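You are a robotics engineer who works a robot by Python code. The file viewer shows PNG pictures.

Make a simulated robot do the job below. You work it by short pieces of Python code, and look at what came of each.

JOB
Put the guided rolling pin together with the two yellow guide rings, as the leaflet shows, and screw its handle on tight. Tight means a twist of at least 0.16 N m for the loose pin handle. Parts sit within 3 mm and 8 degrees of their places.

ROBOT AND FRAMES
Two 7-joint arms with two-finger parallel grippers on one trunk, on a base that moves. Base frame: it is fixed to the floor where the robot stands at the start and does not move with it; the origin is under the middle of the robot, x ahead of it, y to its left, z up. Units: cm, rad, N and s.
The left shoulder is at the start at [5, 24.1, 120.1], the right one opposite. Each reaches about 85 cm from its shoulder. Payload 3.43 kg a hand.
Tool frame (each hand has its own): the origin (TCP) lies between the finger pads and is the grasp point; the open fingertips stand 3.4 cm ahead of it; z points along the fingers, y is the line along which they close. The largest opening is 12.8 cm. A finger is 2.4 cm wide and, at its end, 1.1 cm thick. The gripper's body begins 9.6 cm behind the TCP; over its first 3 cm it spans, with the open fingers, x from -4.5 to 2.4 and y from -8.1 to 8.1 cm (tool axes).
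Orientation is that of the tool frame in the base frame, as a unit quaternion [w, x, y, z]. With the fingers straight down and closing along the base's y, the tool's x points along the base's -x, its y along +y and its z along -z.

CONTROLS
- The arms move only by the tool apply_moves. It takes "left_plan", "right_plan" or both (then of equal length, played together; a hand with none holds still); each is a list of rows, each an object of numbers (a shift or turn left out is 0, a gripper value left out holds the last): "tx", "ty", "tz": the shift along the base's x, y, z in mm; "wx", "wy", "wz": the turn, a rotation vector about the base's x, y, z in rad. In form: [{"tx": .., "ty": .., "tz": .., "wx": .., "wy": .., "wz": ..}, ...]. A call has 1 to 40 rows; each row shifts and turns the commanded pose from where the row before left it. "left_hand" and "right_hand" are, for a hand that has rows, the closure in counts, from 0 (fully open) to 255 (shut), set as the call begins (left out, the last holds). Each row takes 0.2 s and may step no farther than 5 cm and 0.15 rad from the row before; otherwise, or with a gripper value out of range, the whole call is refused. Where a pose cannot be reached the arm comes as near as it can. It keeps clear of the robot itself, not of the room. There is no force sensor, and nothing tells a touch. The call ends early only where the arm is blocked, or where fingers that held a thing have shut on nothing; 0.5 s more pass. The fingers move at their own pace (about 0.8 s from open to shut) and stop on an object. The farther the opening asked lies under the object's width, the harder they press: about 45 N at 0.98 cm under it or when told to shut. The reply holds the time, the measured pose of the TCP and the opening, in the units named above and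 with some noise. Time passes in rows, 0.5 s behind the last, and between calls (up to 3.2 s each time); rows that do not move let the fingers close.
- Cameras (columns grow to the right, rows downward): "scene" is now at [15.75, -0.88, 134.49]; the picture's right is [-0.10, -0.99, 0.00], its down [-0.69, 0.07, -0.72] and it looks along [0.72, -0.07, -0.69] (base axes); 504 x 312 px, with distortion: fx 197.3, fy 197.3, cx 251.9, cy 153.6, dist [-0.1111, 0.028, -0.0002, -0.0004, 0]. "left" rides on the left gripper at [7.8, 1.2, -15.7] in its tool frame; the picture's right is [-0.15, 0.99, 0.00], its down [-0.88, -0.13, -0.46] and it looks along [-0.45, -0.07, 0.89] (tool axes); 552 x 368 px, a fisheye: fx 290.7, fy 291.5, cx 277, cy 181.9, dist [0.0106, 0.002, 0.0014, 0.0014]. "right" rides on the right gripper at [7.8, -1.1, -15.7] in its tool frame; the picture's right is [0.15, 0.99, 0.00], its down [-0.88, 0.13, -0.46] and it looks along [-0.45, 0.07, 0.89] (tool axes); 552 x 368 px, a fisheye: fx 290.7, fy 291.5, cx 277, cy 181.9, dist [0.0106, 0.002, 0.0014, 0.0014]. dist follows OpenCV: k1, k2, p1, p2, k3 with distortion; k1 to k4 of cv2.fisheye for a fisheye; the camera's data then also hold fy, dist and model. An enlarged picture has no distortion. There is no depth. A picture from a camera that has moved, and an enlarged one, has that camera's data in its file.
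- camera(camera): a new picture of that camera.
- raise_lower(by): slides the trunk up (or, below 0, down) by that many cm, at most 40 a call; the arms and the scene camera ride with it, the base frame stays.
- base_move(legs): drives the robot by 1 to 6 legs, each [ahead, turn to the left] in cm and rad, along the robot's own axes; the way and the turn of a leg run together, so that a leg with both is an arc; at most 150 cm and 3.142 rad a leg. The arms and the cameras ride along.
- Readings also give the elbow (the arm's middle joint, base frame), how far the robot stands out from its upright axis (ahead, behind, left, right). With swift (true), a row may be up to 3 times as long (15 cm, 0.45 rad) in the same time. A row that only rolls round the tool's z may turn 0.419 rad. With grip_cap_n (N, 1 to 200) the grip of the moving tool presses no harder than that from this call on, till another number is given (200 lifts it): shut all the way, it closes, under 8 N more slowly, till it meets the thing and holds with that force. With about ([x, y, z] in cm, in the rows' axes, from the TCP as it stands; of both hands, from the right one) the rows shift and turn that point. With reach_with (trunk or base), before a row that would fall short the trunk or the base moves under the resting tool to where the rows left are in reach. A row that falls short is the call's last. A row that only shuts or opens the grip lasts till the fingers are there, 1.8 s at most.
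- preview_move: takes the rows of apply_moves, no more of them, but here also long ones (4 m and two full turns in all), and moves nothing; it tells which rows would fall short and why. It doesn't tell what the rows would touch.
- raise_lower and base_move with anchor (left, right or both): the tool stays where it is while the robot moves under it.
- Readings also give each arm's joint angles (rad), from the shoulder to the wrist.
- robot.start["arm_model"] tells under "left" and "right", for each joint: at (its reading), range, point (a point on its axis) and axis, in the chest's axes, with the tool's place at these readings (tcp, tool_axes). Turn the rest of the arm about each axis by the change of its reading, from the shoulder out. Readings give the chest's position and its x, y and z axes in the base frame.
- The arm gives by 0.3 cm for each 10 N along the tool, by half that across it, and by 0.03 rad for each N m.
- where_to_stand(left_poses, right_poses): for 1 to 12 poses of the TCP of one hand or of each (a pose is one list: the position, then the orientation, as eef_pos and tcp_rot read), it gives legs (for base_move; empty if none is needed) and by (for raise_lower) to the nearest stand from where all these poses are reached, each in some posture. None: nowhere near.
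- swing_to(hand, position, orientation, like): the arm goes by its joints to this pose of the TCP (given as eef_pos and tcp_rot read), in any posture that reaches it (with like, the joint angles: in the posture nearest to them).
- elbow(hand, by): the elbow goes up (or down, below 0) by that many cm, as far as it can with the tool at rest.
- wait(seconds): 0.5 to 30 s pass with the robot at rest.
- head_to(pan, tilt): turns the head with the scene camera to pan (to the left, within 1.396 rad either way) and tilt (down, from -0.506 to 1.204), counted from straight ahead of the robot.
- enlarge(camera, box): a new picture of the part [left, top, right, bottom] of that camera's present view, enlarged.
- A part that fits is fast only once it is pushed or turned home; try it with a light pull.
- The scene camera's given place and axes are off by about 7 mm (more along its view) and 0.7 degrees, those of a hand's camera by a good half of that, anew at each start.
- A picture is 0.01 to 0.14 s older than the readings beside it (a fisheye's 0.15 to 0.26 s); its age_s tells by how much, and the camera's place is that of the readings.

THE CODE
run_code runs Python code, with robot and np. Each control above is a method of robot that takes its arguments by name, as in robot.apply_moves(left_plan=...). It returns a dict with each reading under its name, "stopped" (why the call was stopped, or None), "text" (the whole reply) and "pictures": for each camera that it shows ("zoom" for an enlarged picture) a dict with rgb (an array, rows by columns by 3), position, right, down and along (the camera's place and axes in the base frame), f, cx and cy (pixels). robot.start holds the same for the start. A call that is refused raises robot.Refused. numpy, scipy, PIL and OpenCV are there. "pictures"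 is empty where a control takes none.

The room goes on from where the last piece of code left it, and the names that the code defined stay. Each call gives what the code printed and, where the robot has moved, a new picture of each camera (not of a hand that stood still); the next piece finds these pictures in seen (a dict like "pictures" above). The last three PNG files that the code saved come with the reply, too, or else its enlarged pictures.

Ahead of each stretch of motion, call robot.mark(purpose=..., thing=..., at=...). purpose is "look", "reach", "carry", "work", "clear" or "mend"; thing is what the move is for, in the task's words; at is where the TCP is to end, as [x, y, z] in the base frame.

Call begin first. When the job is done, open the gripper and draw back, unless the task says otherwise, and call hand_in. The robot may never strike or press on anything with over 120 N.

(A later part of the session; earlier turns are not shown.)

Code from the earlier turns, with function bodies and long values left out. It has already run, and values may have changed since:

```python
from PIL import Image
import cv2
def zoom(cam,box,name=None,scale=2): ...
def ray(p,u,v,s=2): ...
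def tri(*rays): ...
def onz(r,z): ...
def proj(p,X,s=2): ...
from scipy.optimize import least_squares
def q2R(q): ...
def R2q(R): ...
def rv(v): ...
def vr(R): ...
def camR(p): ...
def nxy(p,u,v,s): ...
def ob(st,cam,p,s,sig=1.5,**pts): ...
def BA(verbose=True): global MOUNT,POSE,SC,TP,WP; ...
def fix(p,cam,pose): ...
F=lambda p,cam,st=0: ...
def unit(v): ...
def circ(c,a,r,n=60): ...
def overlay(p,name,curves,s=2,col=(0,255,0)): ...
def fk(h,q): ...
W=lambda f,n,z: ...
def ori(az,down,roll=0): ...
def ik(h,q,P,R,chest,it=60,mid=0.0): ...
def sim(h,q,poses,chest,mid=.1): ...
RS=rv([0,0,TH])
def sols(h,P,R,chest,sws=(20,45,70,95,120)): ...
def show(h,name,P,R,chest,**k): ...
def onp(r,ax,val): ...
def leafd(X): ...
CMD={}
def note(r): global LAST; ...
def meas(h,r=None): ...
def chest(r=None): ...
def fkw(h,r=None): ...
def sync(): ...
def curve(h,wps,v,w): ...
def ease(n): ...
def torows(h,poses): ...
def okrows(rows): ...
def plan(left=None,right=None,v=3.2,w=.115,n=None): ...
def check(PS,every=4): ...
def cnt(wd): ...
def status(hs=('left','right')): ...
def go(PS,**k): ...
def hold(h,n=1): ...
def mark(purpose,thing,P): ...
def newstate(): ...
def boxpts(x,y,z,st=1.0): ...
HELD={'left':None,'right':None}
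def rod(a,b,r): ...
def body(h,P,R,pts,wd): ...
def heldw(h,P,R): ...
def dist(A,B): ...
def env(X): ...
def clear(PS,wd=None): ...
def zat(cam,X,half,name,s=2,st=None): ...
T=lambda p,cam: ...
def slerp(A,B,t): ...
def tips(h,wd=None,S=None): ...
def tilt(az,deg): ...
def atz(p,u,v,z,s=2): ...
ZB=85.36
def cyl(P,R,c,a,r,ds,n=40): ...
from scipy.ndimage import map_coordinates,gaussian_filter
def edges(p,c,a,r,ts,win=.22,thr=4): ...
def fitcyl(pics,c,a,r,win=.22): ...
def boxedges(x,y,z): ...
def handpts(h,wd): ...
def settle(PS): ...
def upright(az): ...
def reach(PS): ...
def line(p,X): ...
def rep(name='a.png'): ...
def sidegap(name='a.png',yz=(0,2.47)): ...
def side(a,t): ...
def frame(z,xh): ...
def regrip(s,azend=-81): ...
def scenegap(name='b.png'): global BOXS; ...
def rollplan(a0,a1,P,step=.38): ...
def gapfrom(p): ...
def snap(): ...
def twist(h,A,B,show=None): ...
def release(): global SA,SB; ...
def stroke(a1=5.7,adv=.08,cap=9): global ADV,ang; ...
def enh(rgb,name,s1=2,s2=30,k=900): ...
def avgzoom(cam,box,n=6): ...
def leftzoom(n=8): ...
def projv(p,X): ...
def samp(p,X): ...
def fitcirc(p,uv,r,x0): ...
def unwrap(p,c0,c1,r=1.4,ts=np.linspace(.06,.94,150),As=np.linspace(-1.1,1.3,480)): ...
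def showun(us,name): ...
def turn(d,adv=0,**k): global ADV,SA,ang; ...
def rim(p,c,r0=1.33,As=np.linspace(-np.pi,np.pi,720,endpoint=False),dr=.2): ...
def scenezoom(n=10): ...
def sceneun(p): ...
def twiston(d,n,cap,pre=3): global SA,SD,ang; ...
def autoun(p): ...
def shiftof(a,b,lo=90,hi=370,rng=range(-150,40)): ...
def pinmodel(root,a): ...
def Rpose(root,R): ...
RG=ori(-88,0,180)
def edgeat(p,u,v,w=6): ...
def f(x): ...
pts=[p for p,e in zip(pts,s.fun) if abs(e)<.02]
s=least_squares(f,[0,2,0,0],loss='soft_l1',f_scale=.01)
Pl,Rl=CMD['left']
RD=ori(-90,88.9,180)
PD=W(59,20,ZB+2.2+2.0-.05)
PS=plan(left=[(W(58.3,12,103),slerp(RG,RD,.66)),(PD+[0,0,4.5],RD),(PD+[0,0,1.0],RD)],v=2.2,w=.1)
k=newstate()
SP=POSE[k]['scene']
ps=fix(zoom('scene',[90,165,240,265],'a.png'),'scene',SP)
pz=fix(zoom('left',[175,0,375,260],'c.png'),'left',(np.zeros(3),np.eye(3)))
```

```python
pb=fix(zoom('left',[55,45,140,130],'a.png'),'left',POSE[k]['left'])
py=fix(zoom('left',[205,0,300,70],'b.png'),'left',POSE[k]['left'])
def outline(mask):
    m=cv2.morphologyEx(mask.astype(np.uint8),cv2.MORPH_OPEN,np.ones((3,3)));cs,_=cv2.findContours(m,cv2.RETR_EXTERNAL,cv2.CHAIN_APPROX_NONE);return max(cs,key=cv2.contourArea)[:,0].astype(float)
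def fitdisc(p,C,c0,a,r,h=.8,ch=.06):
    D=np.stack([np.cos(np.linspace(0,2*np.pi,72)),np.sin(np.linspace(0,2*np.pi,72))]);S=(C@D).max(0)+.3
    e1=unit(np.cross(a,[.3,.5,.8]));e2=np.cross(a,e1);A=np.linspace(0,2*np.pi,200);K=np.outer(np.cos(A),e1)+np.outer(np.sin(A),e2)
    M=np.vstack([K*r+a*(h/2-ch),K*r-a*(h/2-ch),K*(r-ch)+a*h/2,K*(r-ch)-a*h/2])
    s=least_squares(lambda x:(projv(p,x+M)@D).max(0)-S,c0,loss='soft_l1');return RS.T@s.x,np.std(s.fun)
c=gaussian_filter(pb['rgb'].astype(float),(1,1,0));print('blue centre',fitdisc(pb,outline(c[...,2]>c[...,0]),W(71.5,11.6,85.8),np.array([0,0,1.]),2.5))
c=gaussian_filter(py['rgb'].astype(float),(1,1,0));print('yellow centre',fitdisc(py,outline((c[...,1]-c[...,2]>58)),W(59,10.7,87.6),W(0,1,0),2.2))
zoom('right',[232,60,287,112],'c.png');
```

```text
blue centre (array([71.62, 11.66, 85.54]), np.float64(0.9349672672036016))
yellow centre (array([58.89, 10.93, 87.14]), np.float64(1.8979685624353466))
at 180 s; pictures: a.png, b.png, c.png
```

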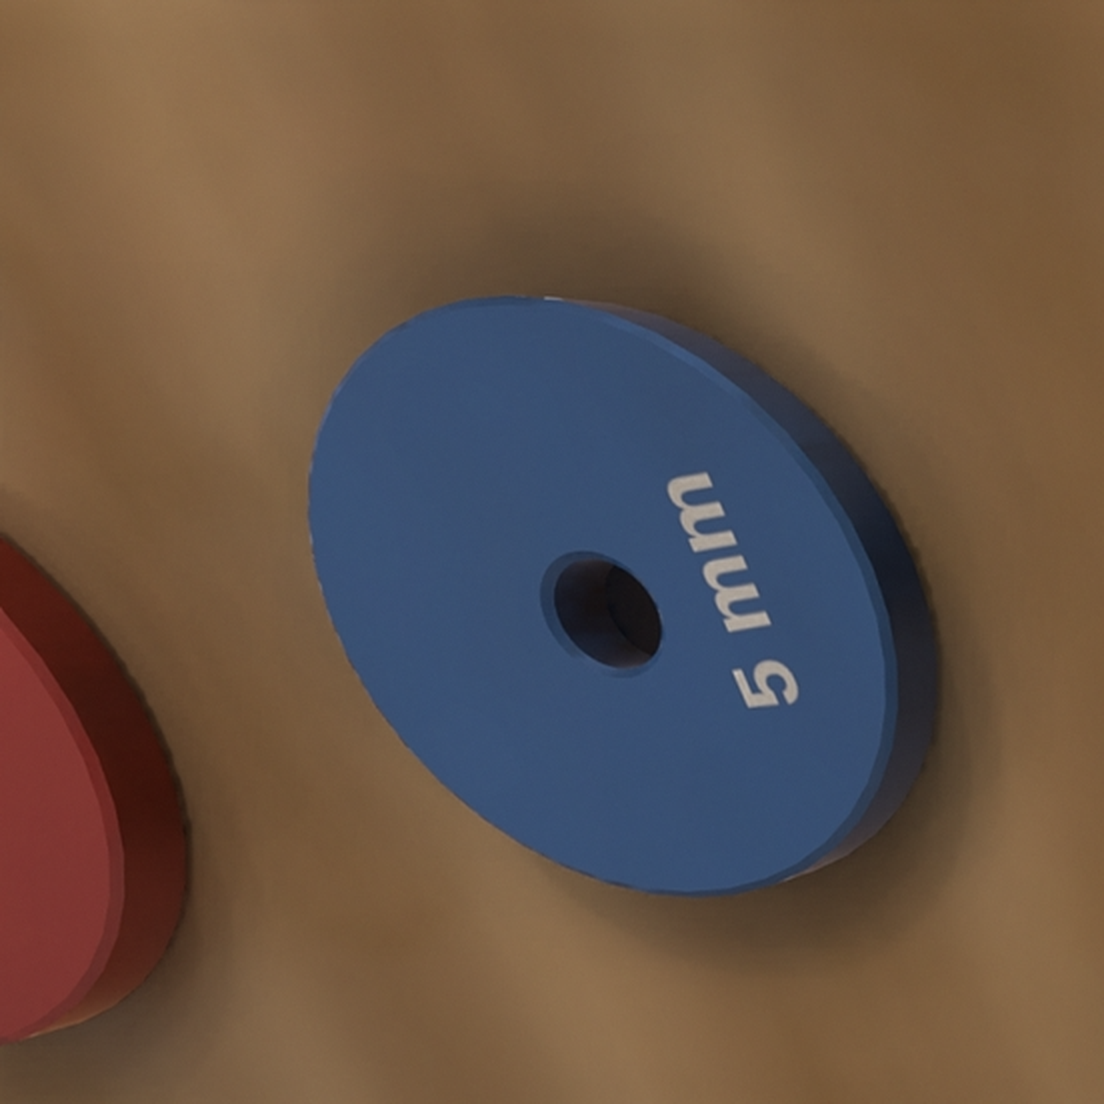

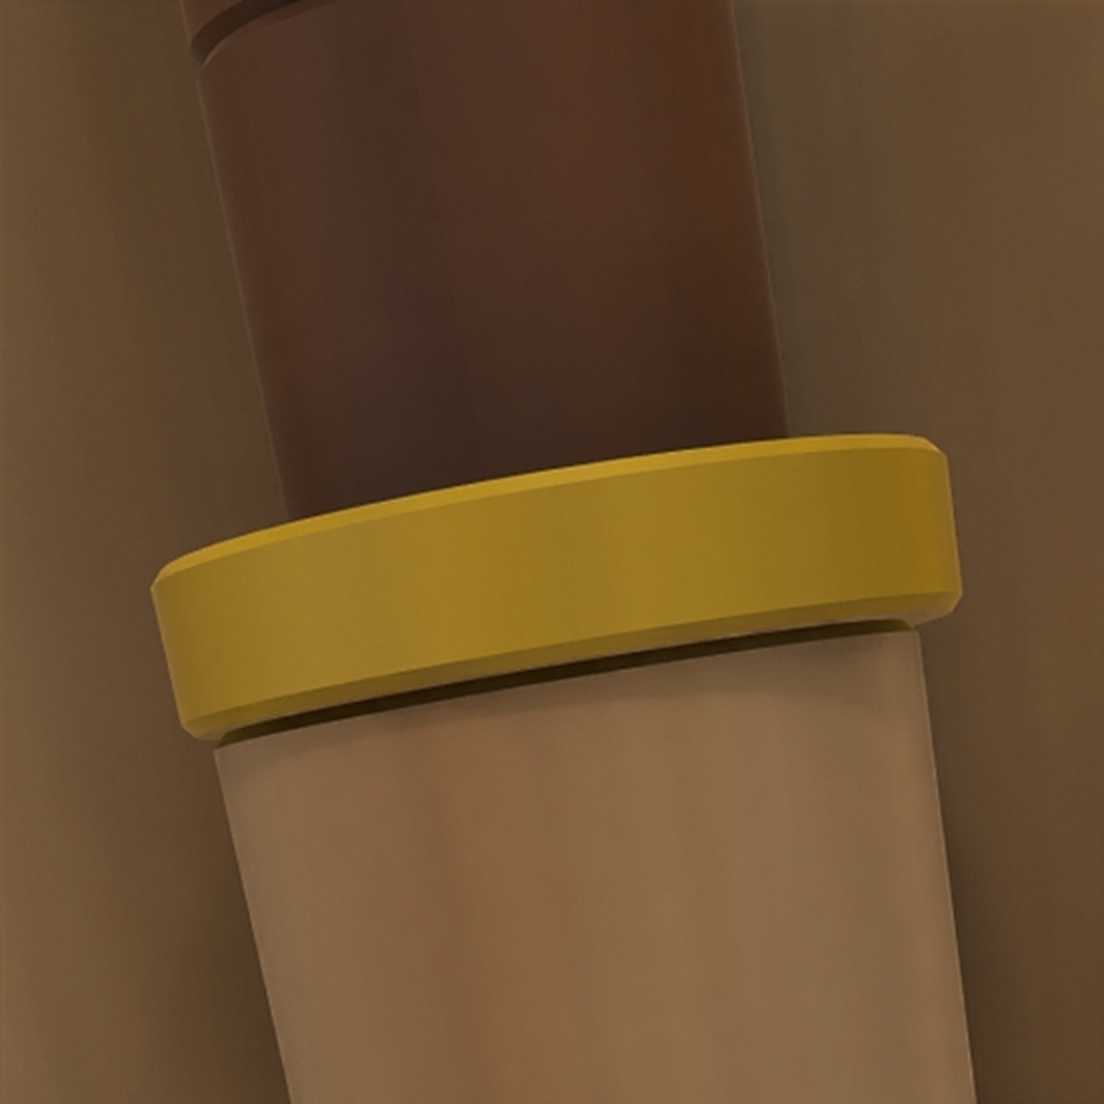

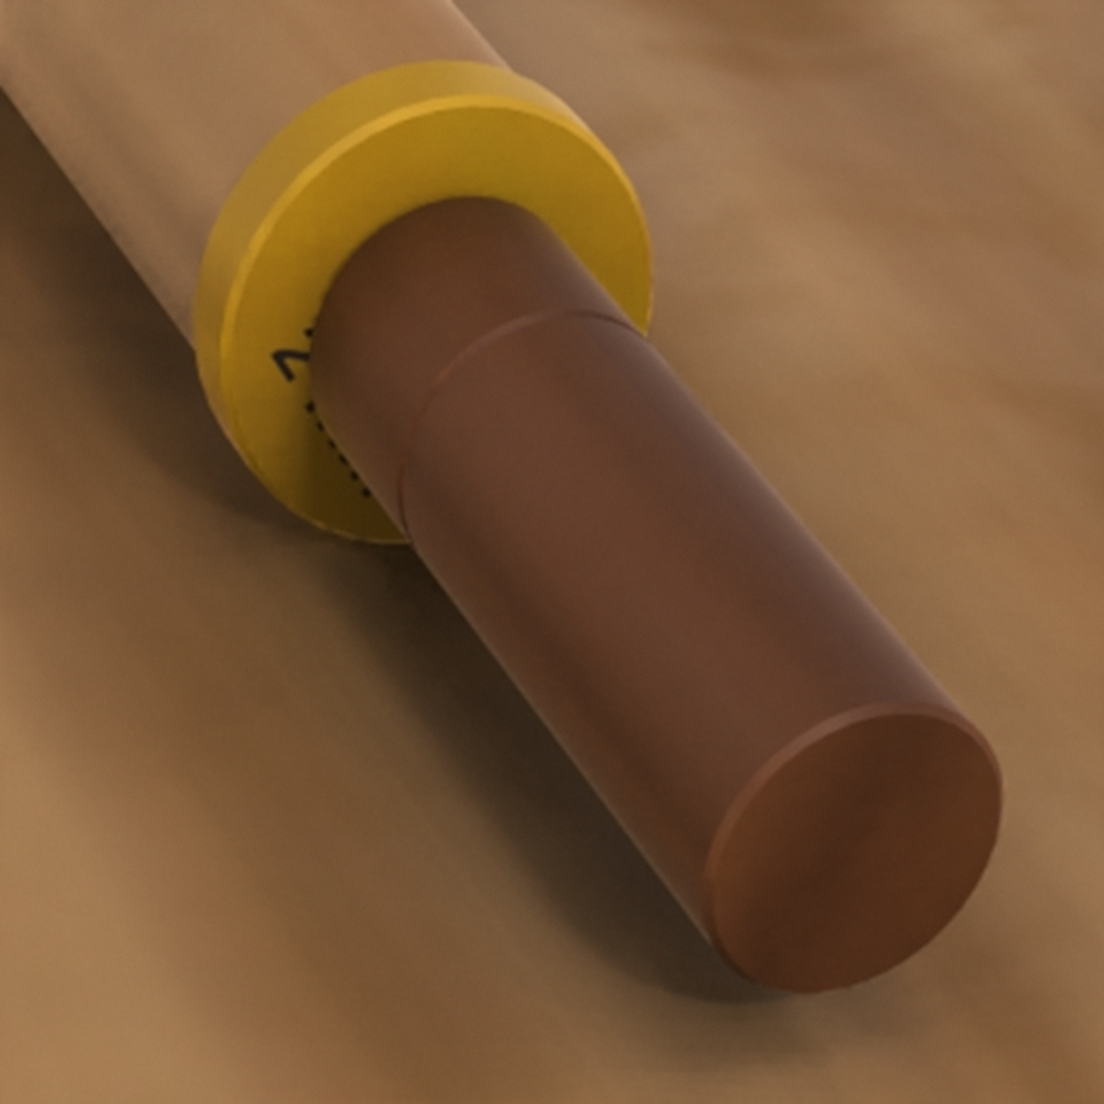

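```python
PU=W(55,20,103)
mark('clear','rolling pin',PU)
def ringpos():
    p=fix(zoom('right',[222,55,297,120]),'right',POSE[k]['right']);c=gaussian_filter(p['rgb'].astype(float),(1,1,0))
    m=(c[...,2]<.33*c[...,1])&(c[...,1]>60);v,u=np.nonzero(m);return u.mean().round(2),v.mean().round(2),len(u),p['f']
print(ringpos())
r=go(hold('left',5),left_hand=cnt(6.5))
print(ringpos())
py=fix(zoom('left',[205,0,300,70],'b.png'),'left',POSE[k]['left'])
c=gaussian_filter(py['rgb'].astype(float),(1,1,0));print('yellow centre',fitdisc(py,outline((c[...,1]-c[...,2]>58)),W(59,10.7,87.6),W(0,1,0),2.2))
ps=fix(zoom('scene',[90,165,240,265],'a.png'),'scene',SP)
```

```text
(np.float64(201.19), np.float64(115.76), 15379, 1989.6)
t 181.9 stopped None chest [13.93, -14.35, 119.93]
left fnz [58.92 19.98 89.58] err [-0.08 -0.02  0.07] fk err [-0.01 -0.03 -0.06] deg [-0.12 -0.08  0.04] grip 6.44 q [ 1.16  1.18 -1.31  1.97 -1.75  1.5  -0.76] el [ 36.9  41.  114.9]
(np.float64(173.66), np.float64(122.44), 15373, 1989.6)
yellow centre (array([58.26, 10.94, 87.27]), np.float64(2.603070254851754))
at 182 s; pictures: scene, left, b.png, a.png
```

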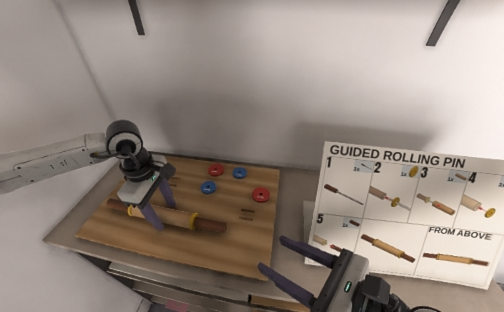

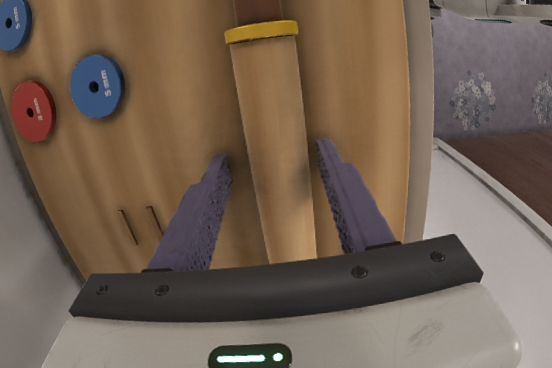

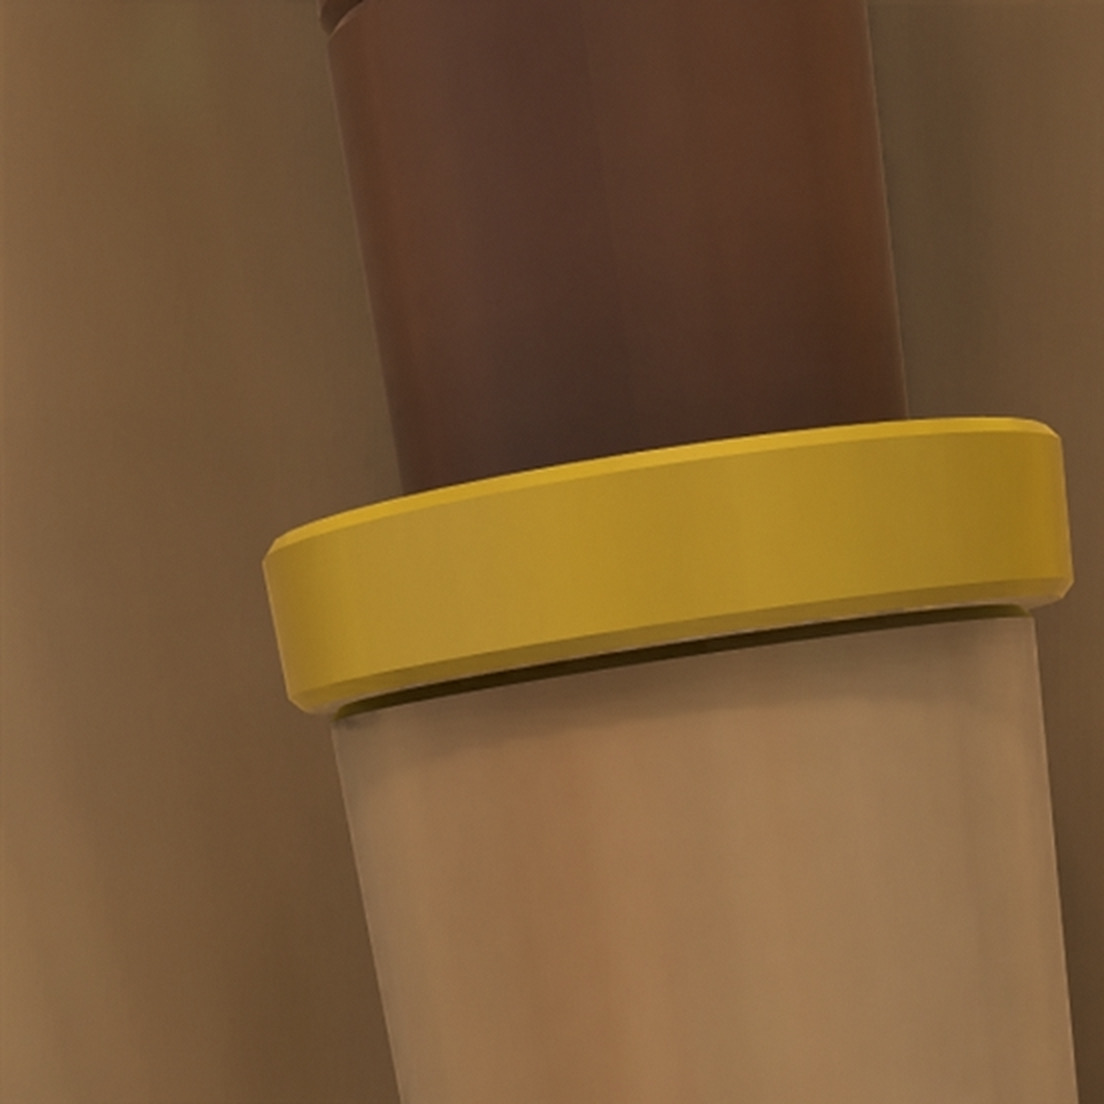

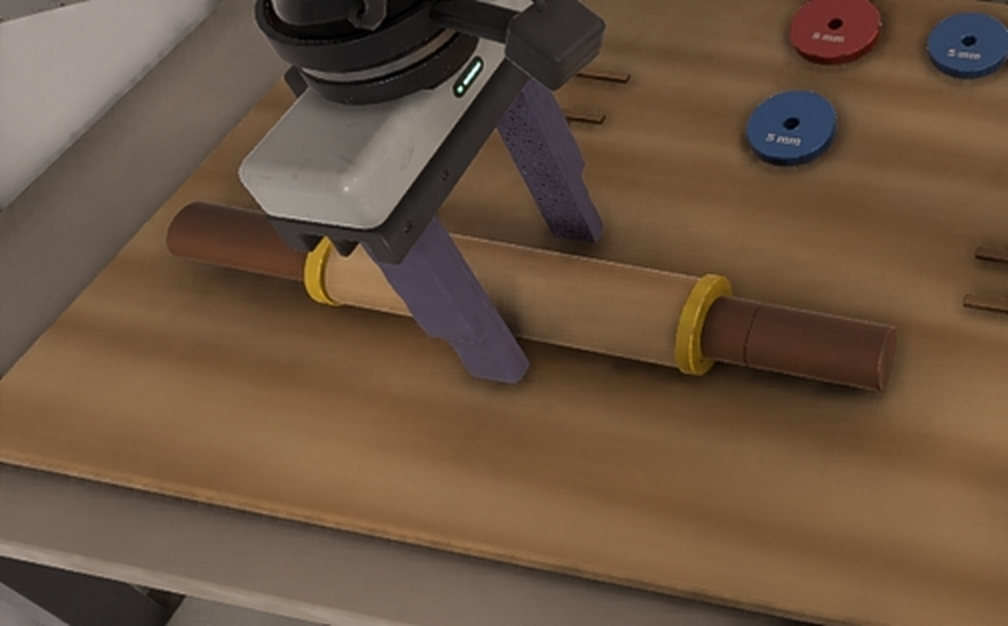

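```python
print(ringpos())
for i in range(3):
    r=robot.wait(seconds=.8);print(r['time_s'],ringpos())
pz=fix(zoom('left',[175,0,375,260],'c.png'),'left',(np.zeros(3),np.eye(3)))
```

```text
(np.float64(173.75), np.float64(122.81), 15332, 1989.6)
182.7 (np.float64(173.76), np.float64(120.99), 15489, 1989.6)
183.5 (np.float64(173.91), np.float64(120.56), 15511, 1989.6)
184.3 (np.float64(173.6), np.float64(122.22), 15395, 1989.6)
at 184 s; pictures: scene, c.png
```

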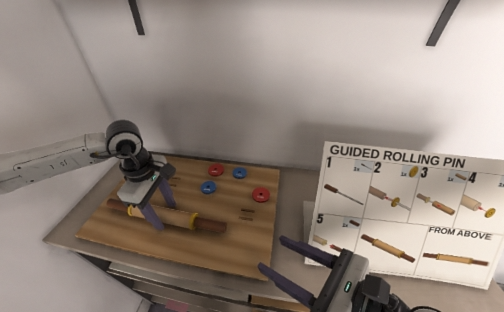

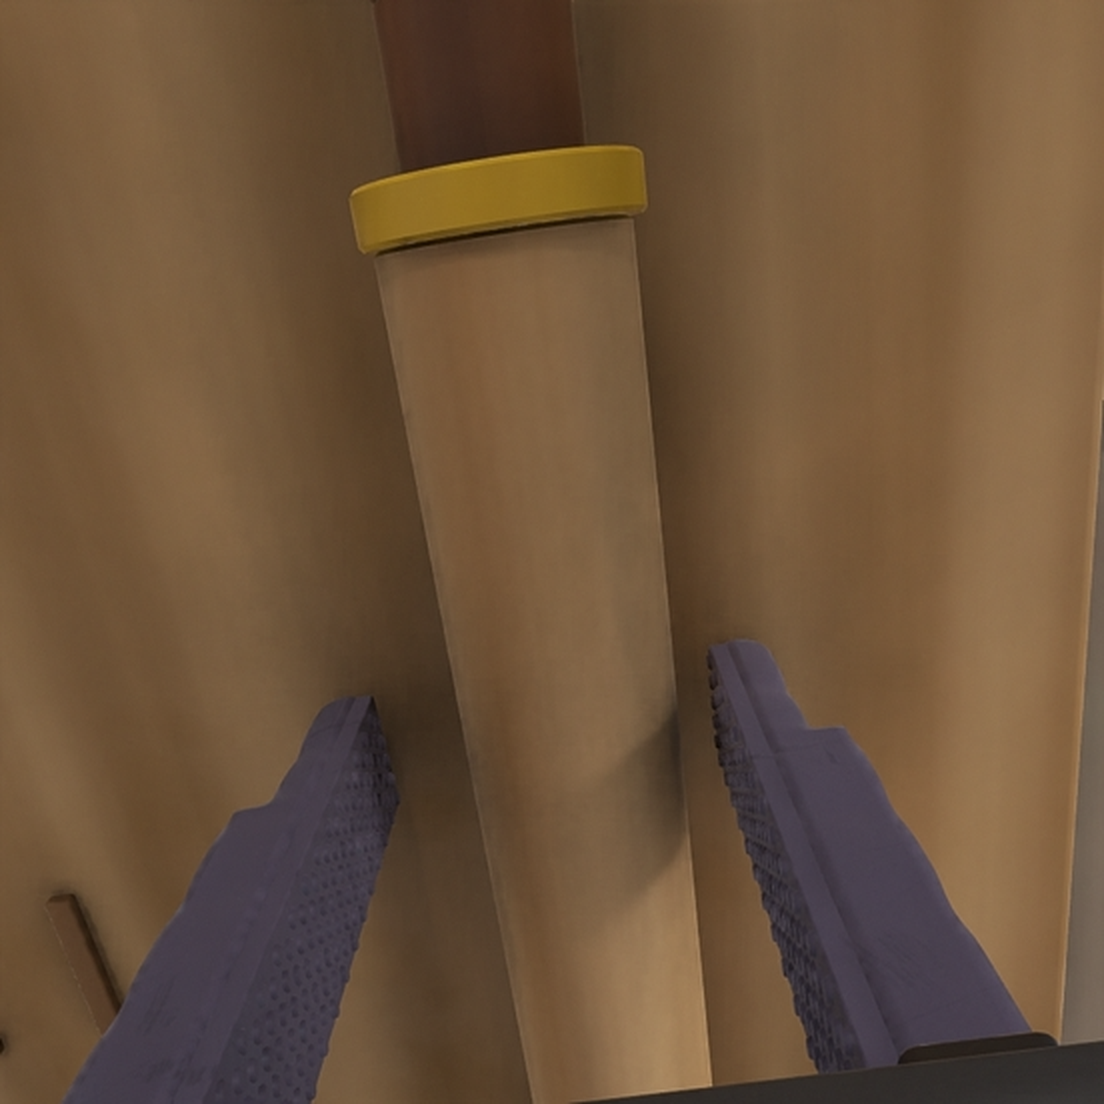

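```python
PU=W(58,20,103)
PS=plan(left=[(PD+[0,0,6],RD),(PU,RD)],v=2.4)
assert reach(PS);clear(PS) if HELD.update(left=None) is None else 0
mark('clear','rolling pin',PU)
r=go(settle(PS));print(ringpos())
zoom('scene',[90,150,290,275],'a.png')
a=zoom('scene',[108,192,158,224]);b=zoom('scene',[175,205,230,240]);c=zoom('scene',[412,222,500,278])
Image.fromarray(np.vstack([x['rgb'] for x in(a,b,c)])).resize((756,1410),Image.LANCZOS).save('b.png')
zoom('left',[165,20,385,270],'c.png');
```

```text
{'l_wall': (6.0, 7), 'l_shelf': (6.6, 7), 'l_table': (1.6, 0), 'r_leaf': (4.5, 0), 'r_table': (5.9, 0)}
t 186.4 stopped None chest [13.93, -14.34, 119.93]
left fnz [ 57.87  19.89 103.11] err [-0.13 -0.11  0.11] fk err [0.02 0.02 0.05] deg [-0.12 -0.08  0.04] grip 6.44 q [ 1.39  1.19 -1.13  2.01 -1.5   1.83 -0.71] el [ 37.3  40.8 118.4]
(np.float64(175.82), np.float64(125.49), 14157, 1989.6)
at 186 s; pictures: scene, left, a.png, b.png, c.png
```

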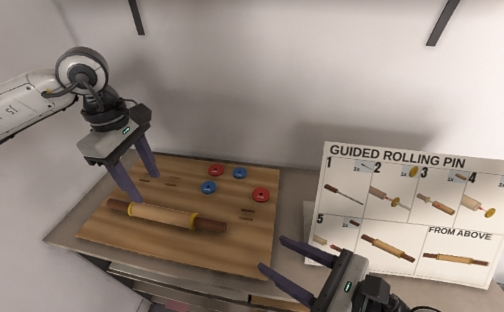

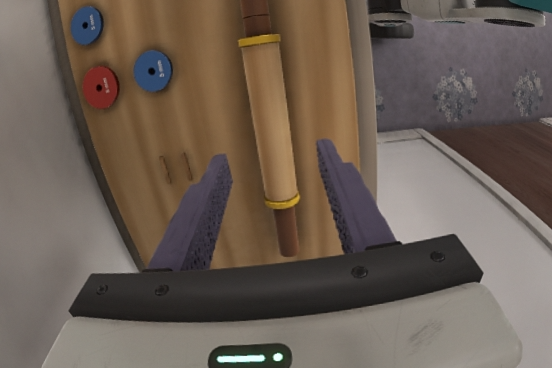

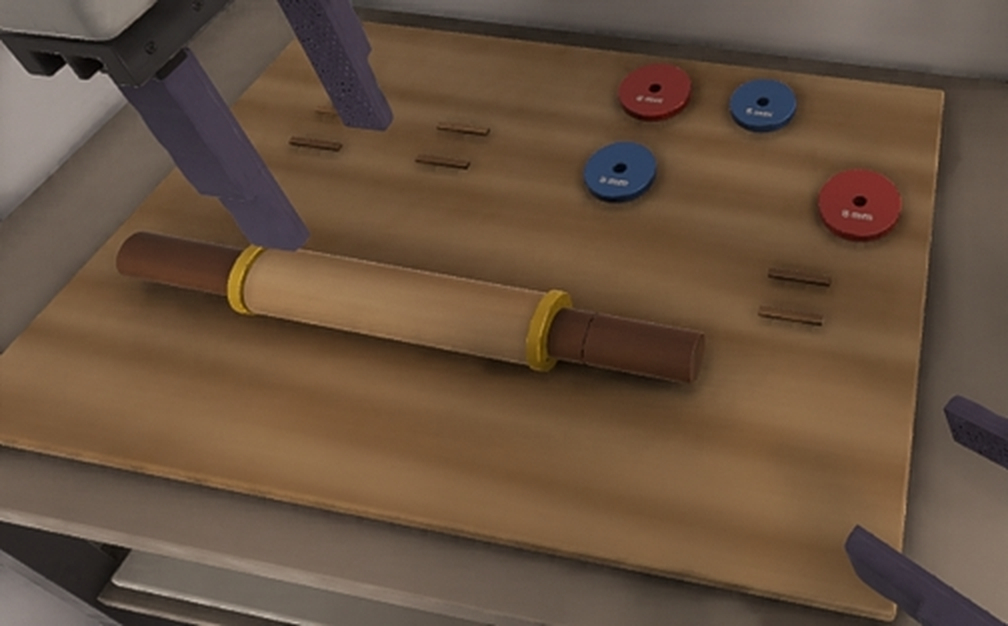

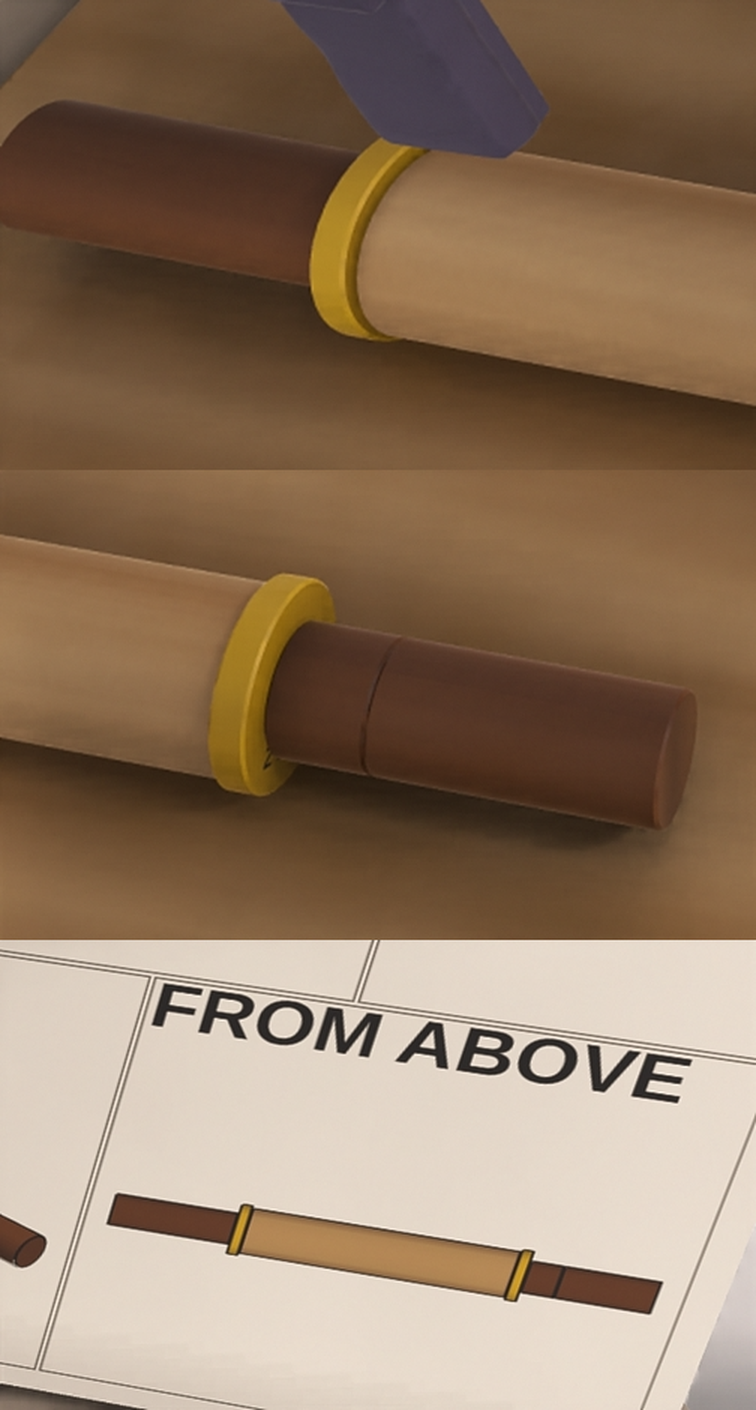

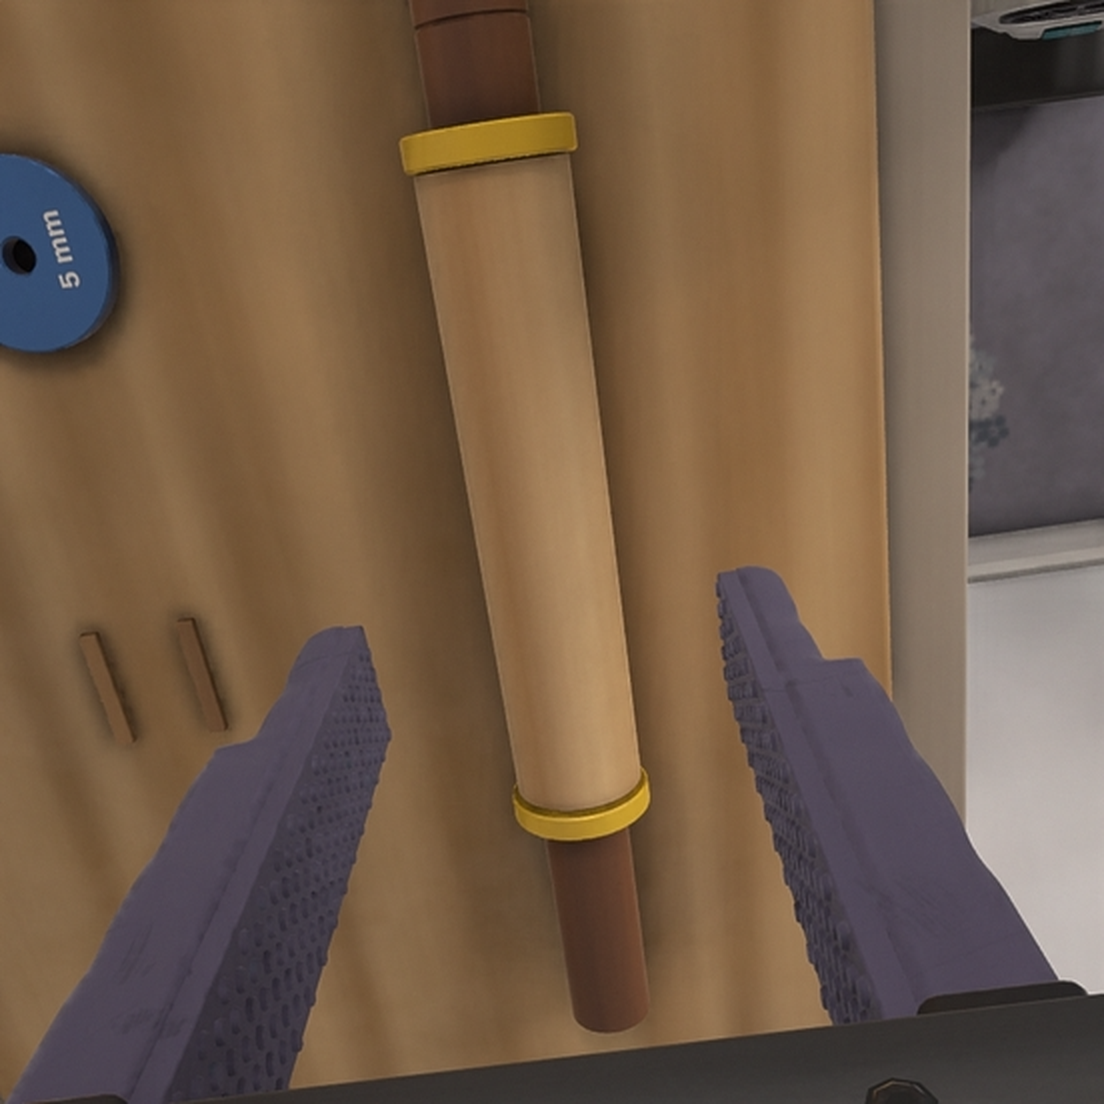

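Request:
hand_in()

```text
Handed in.
```

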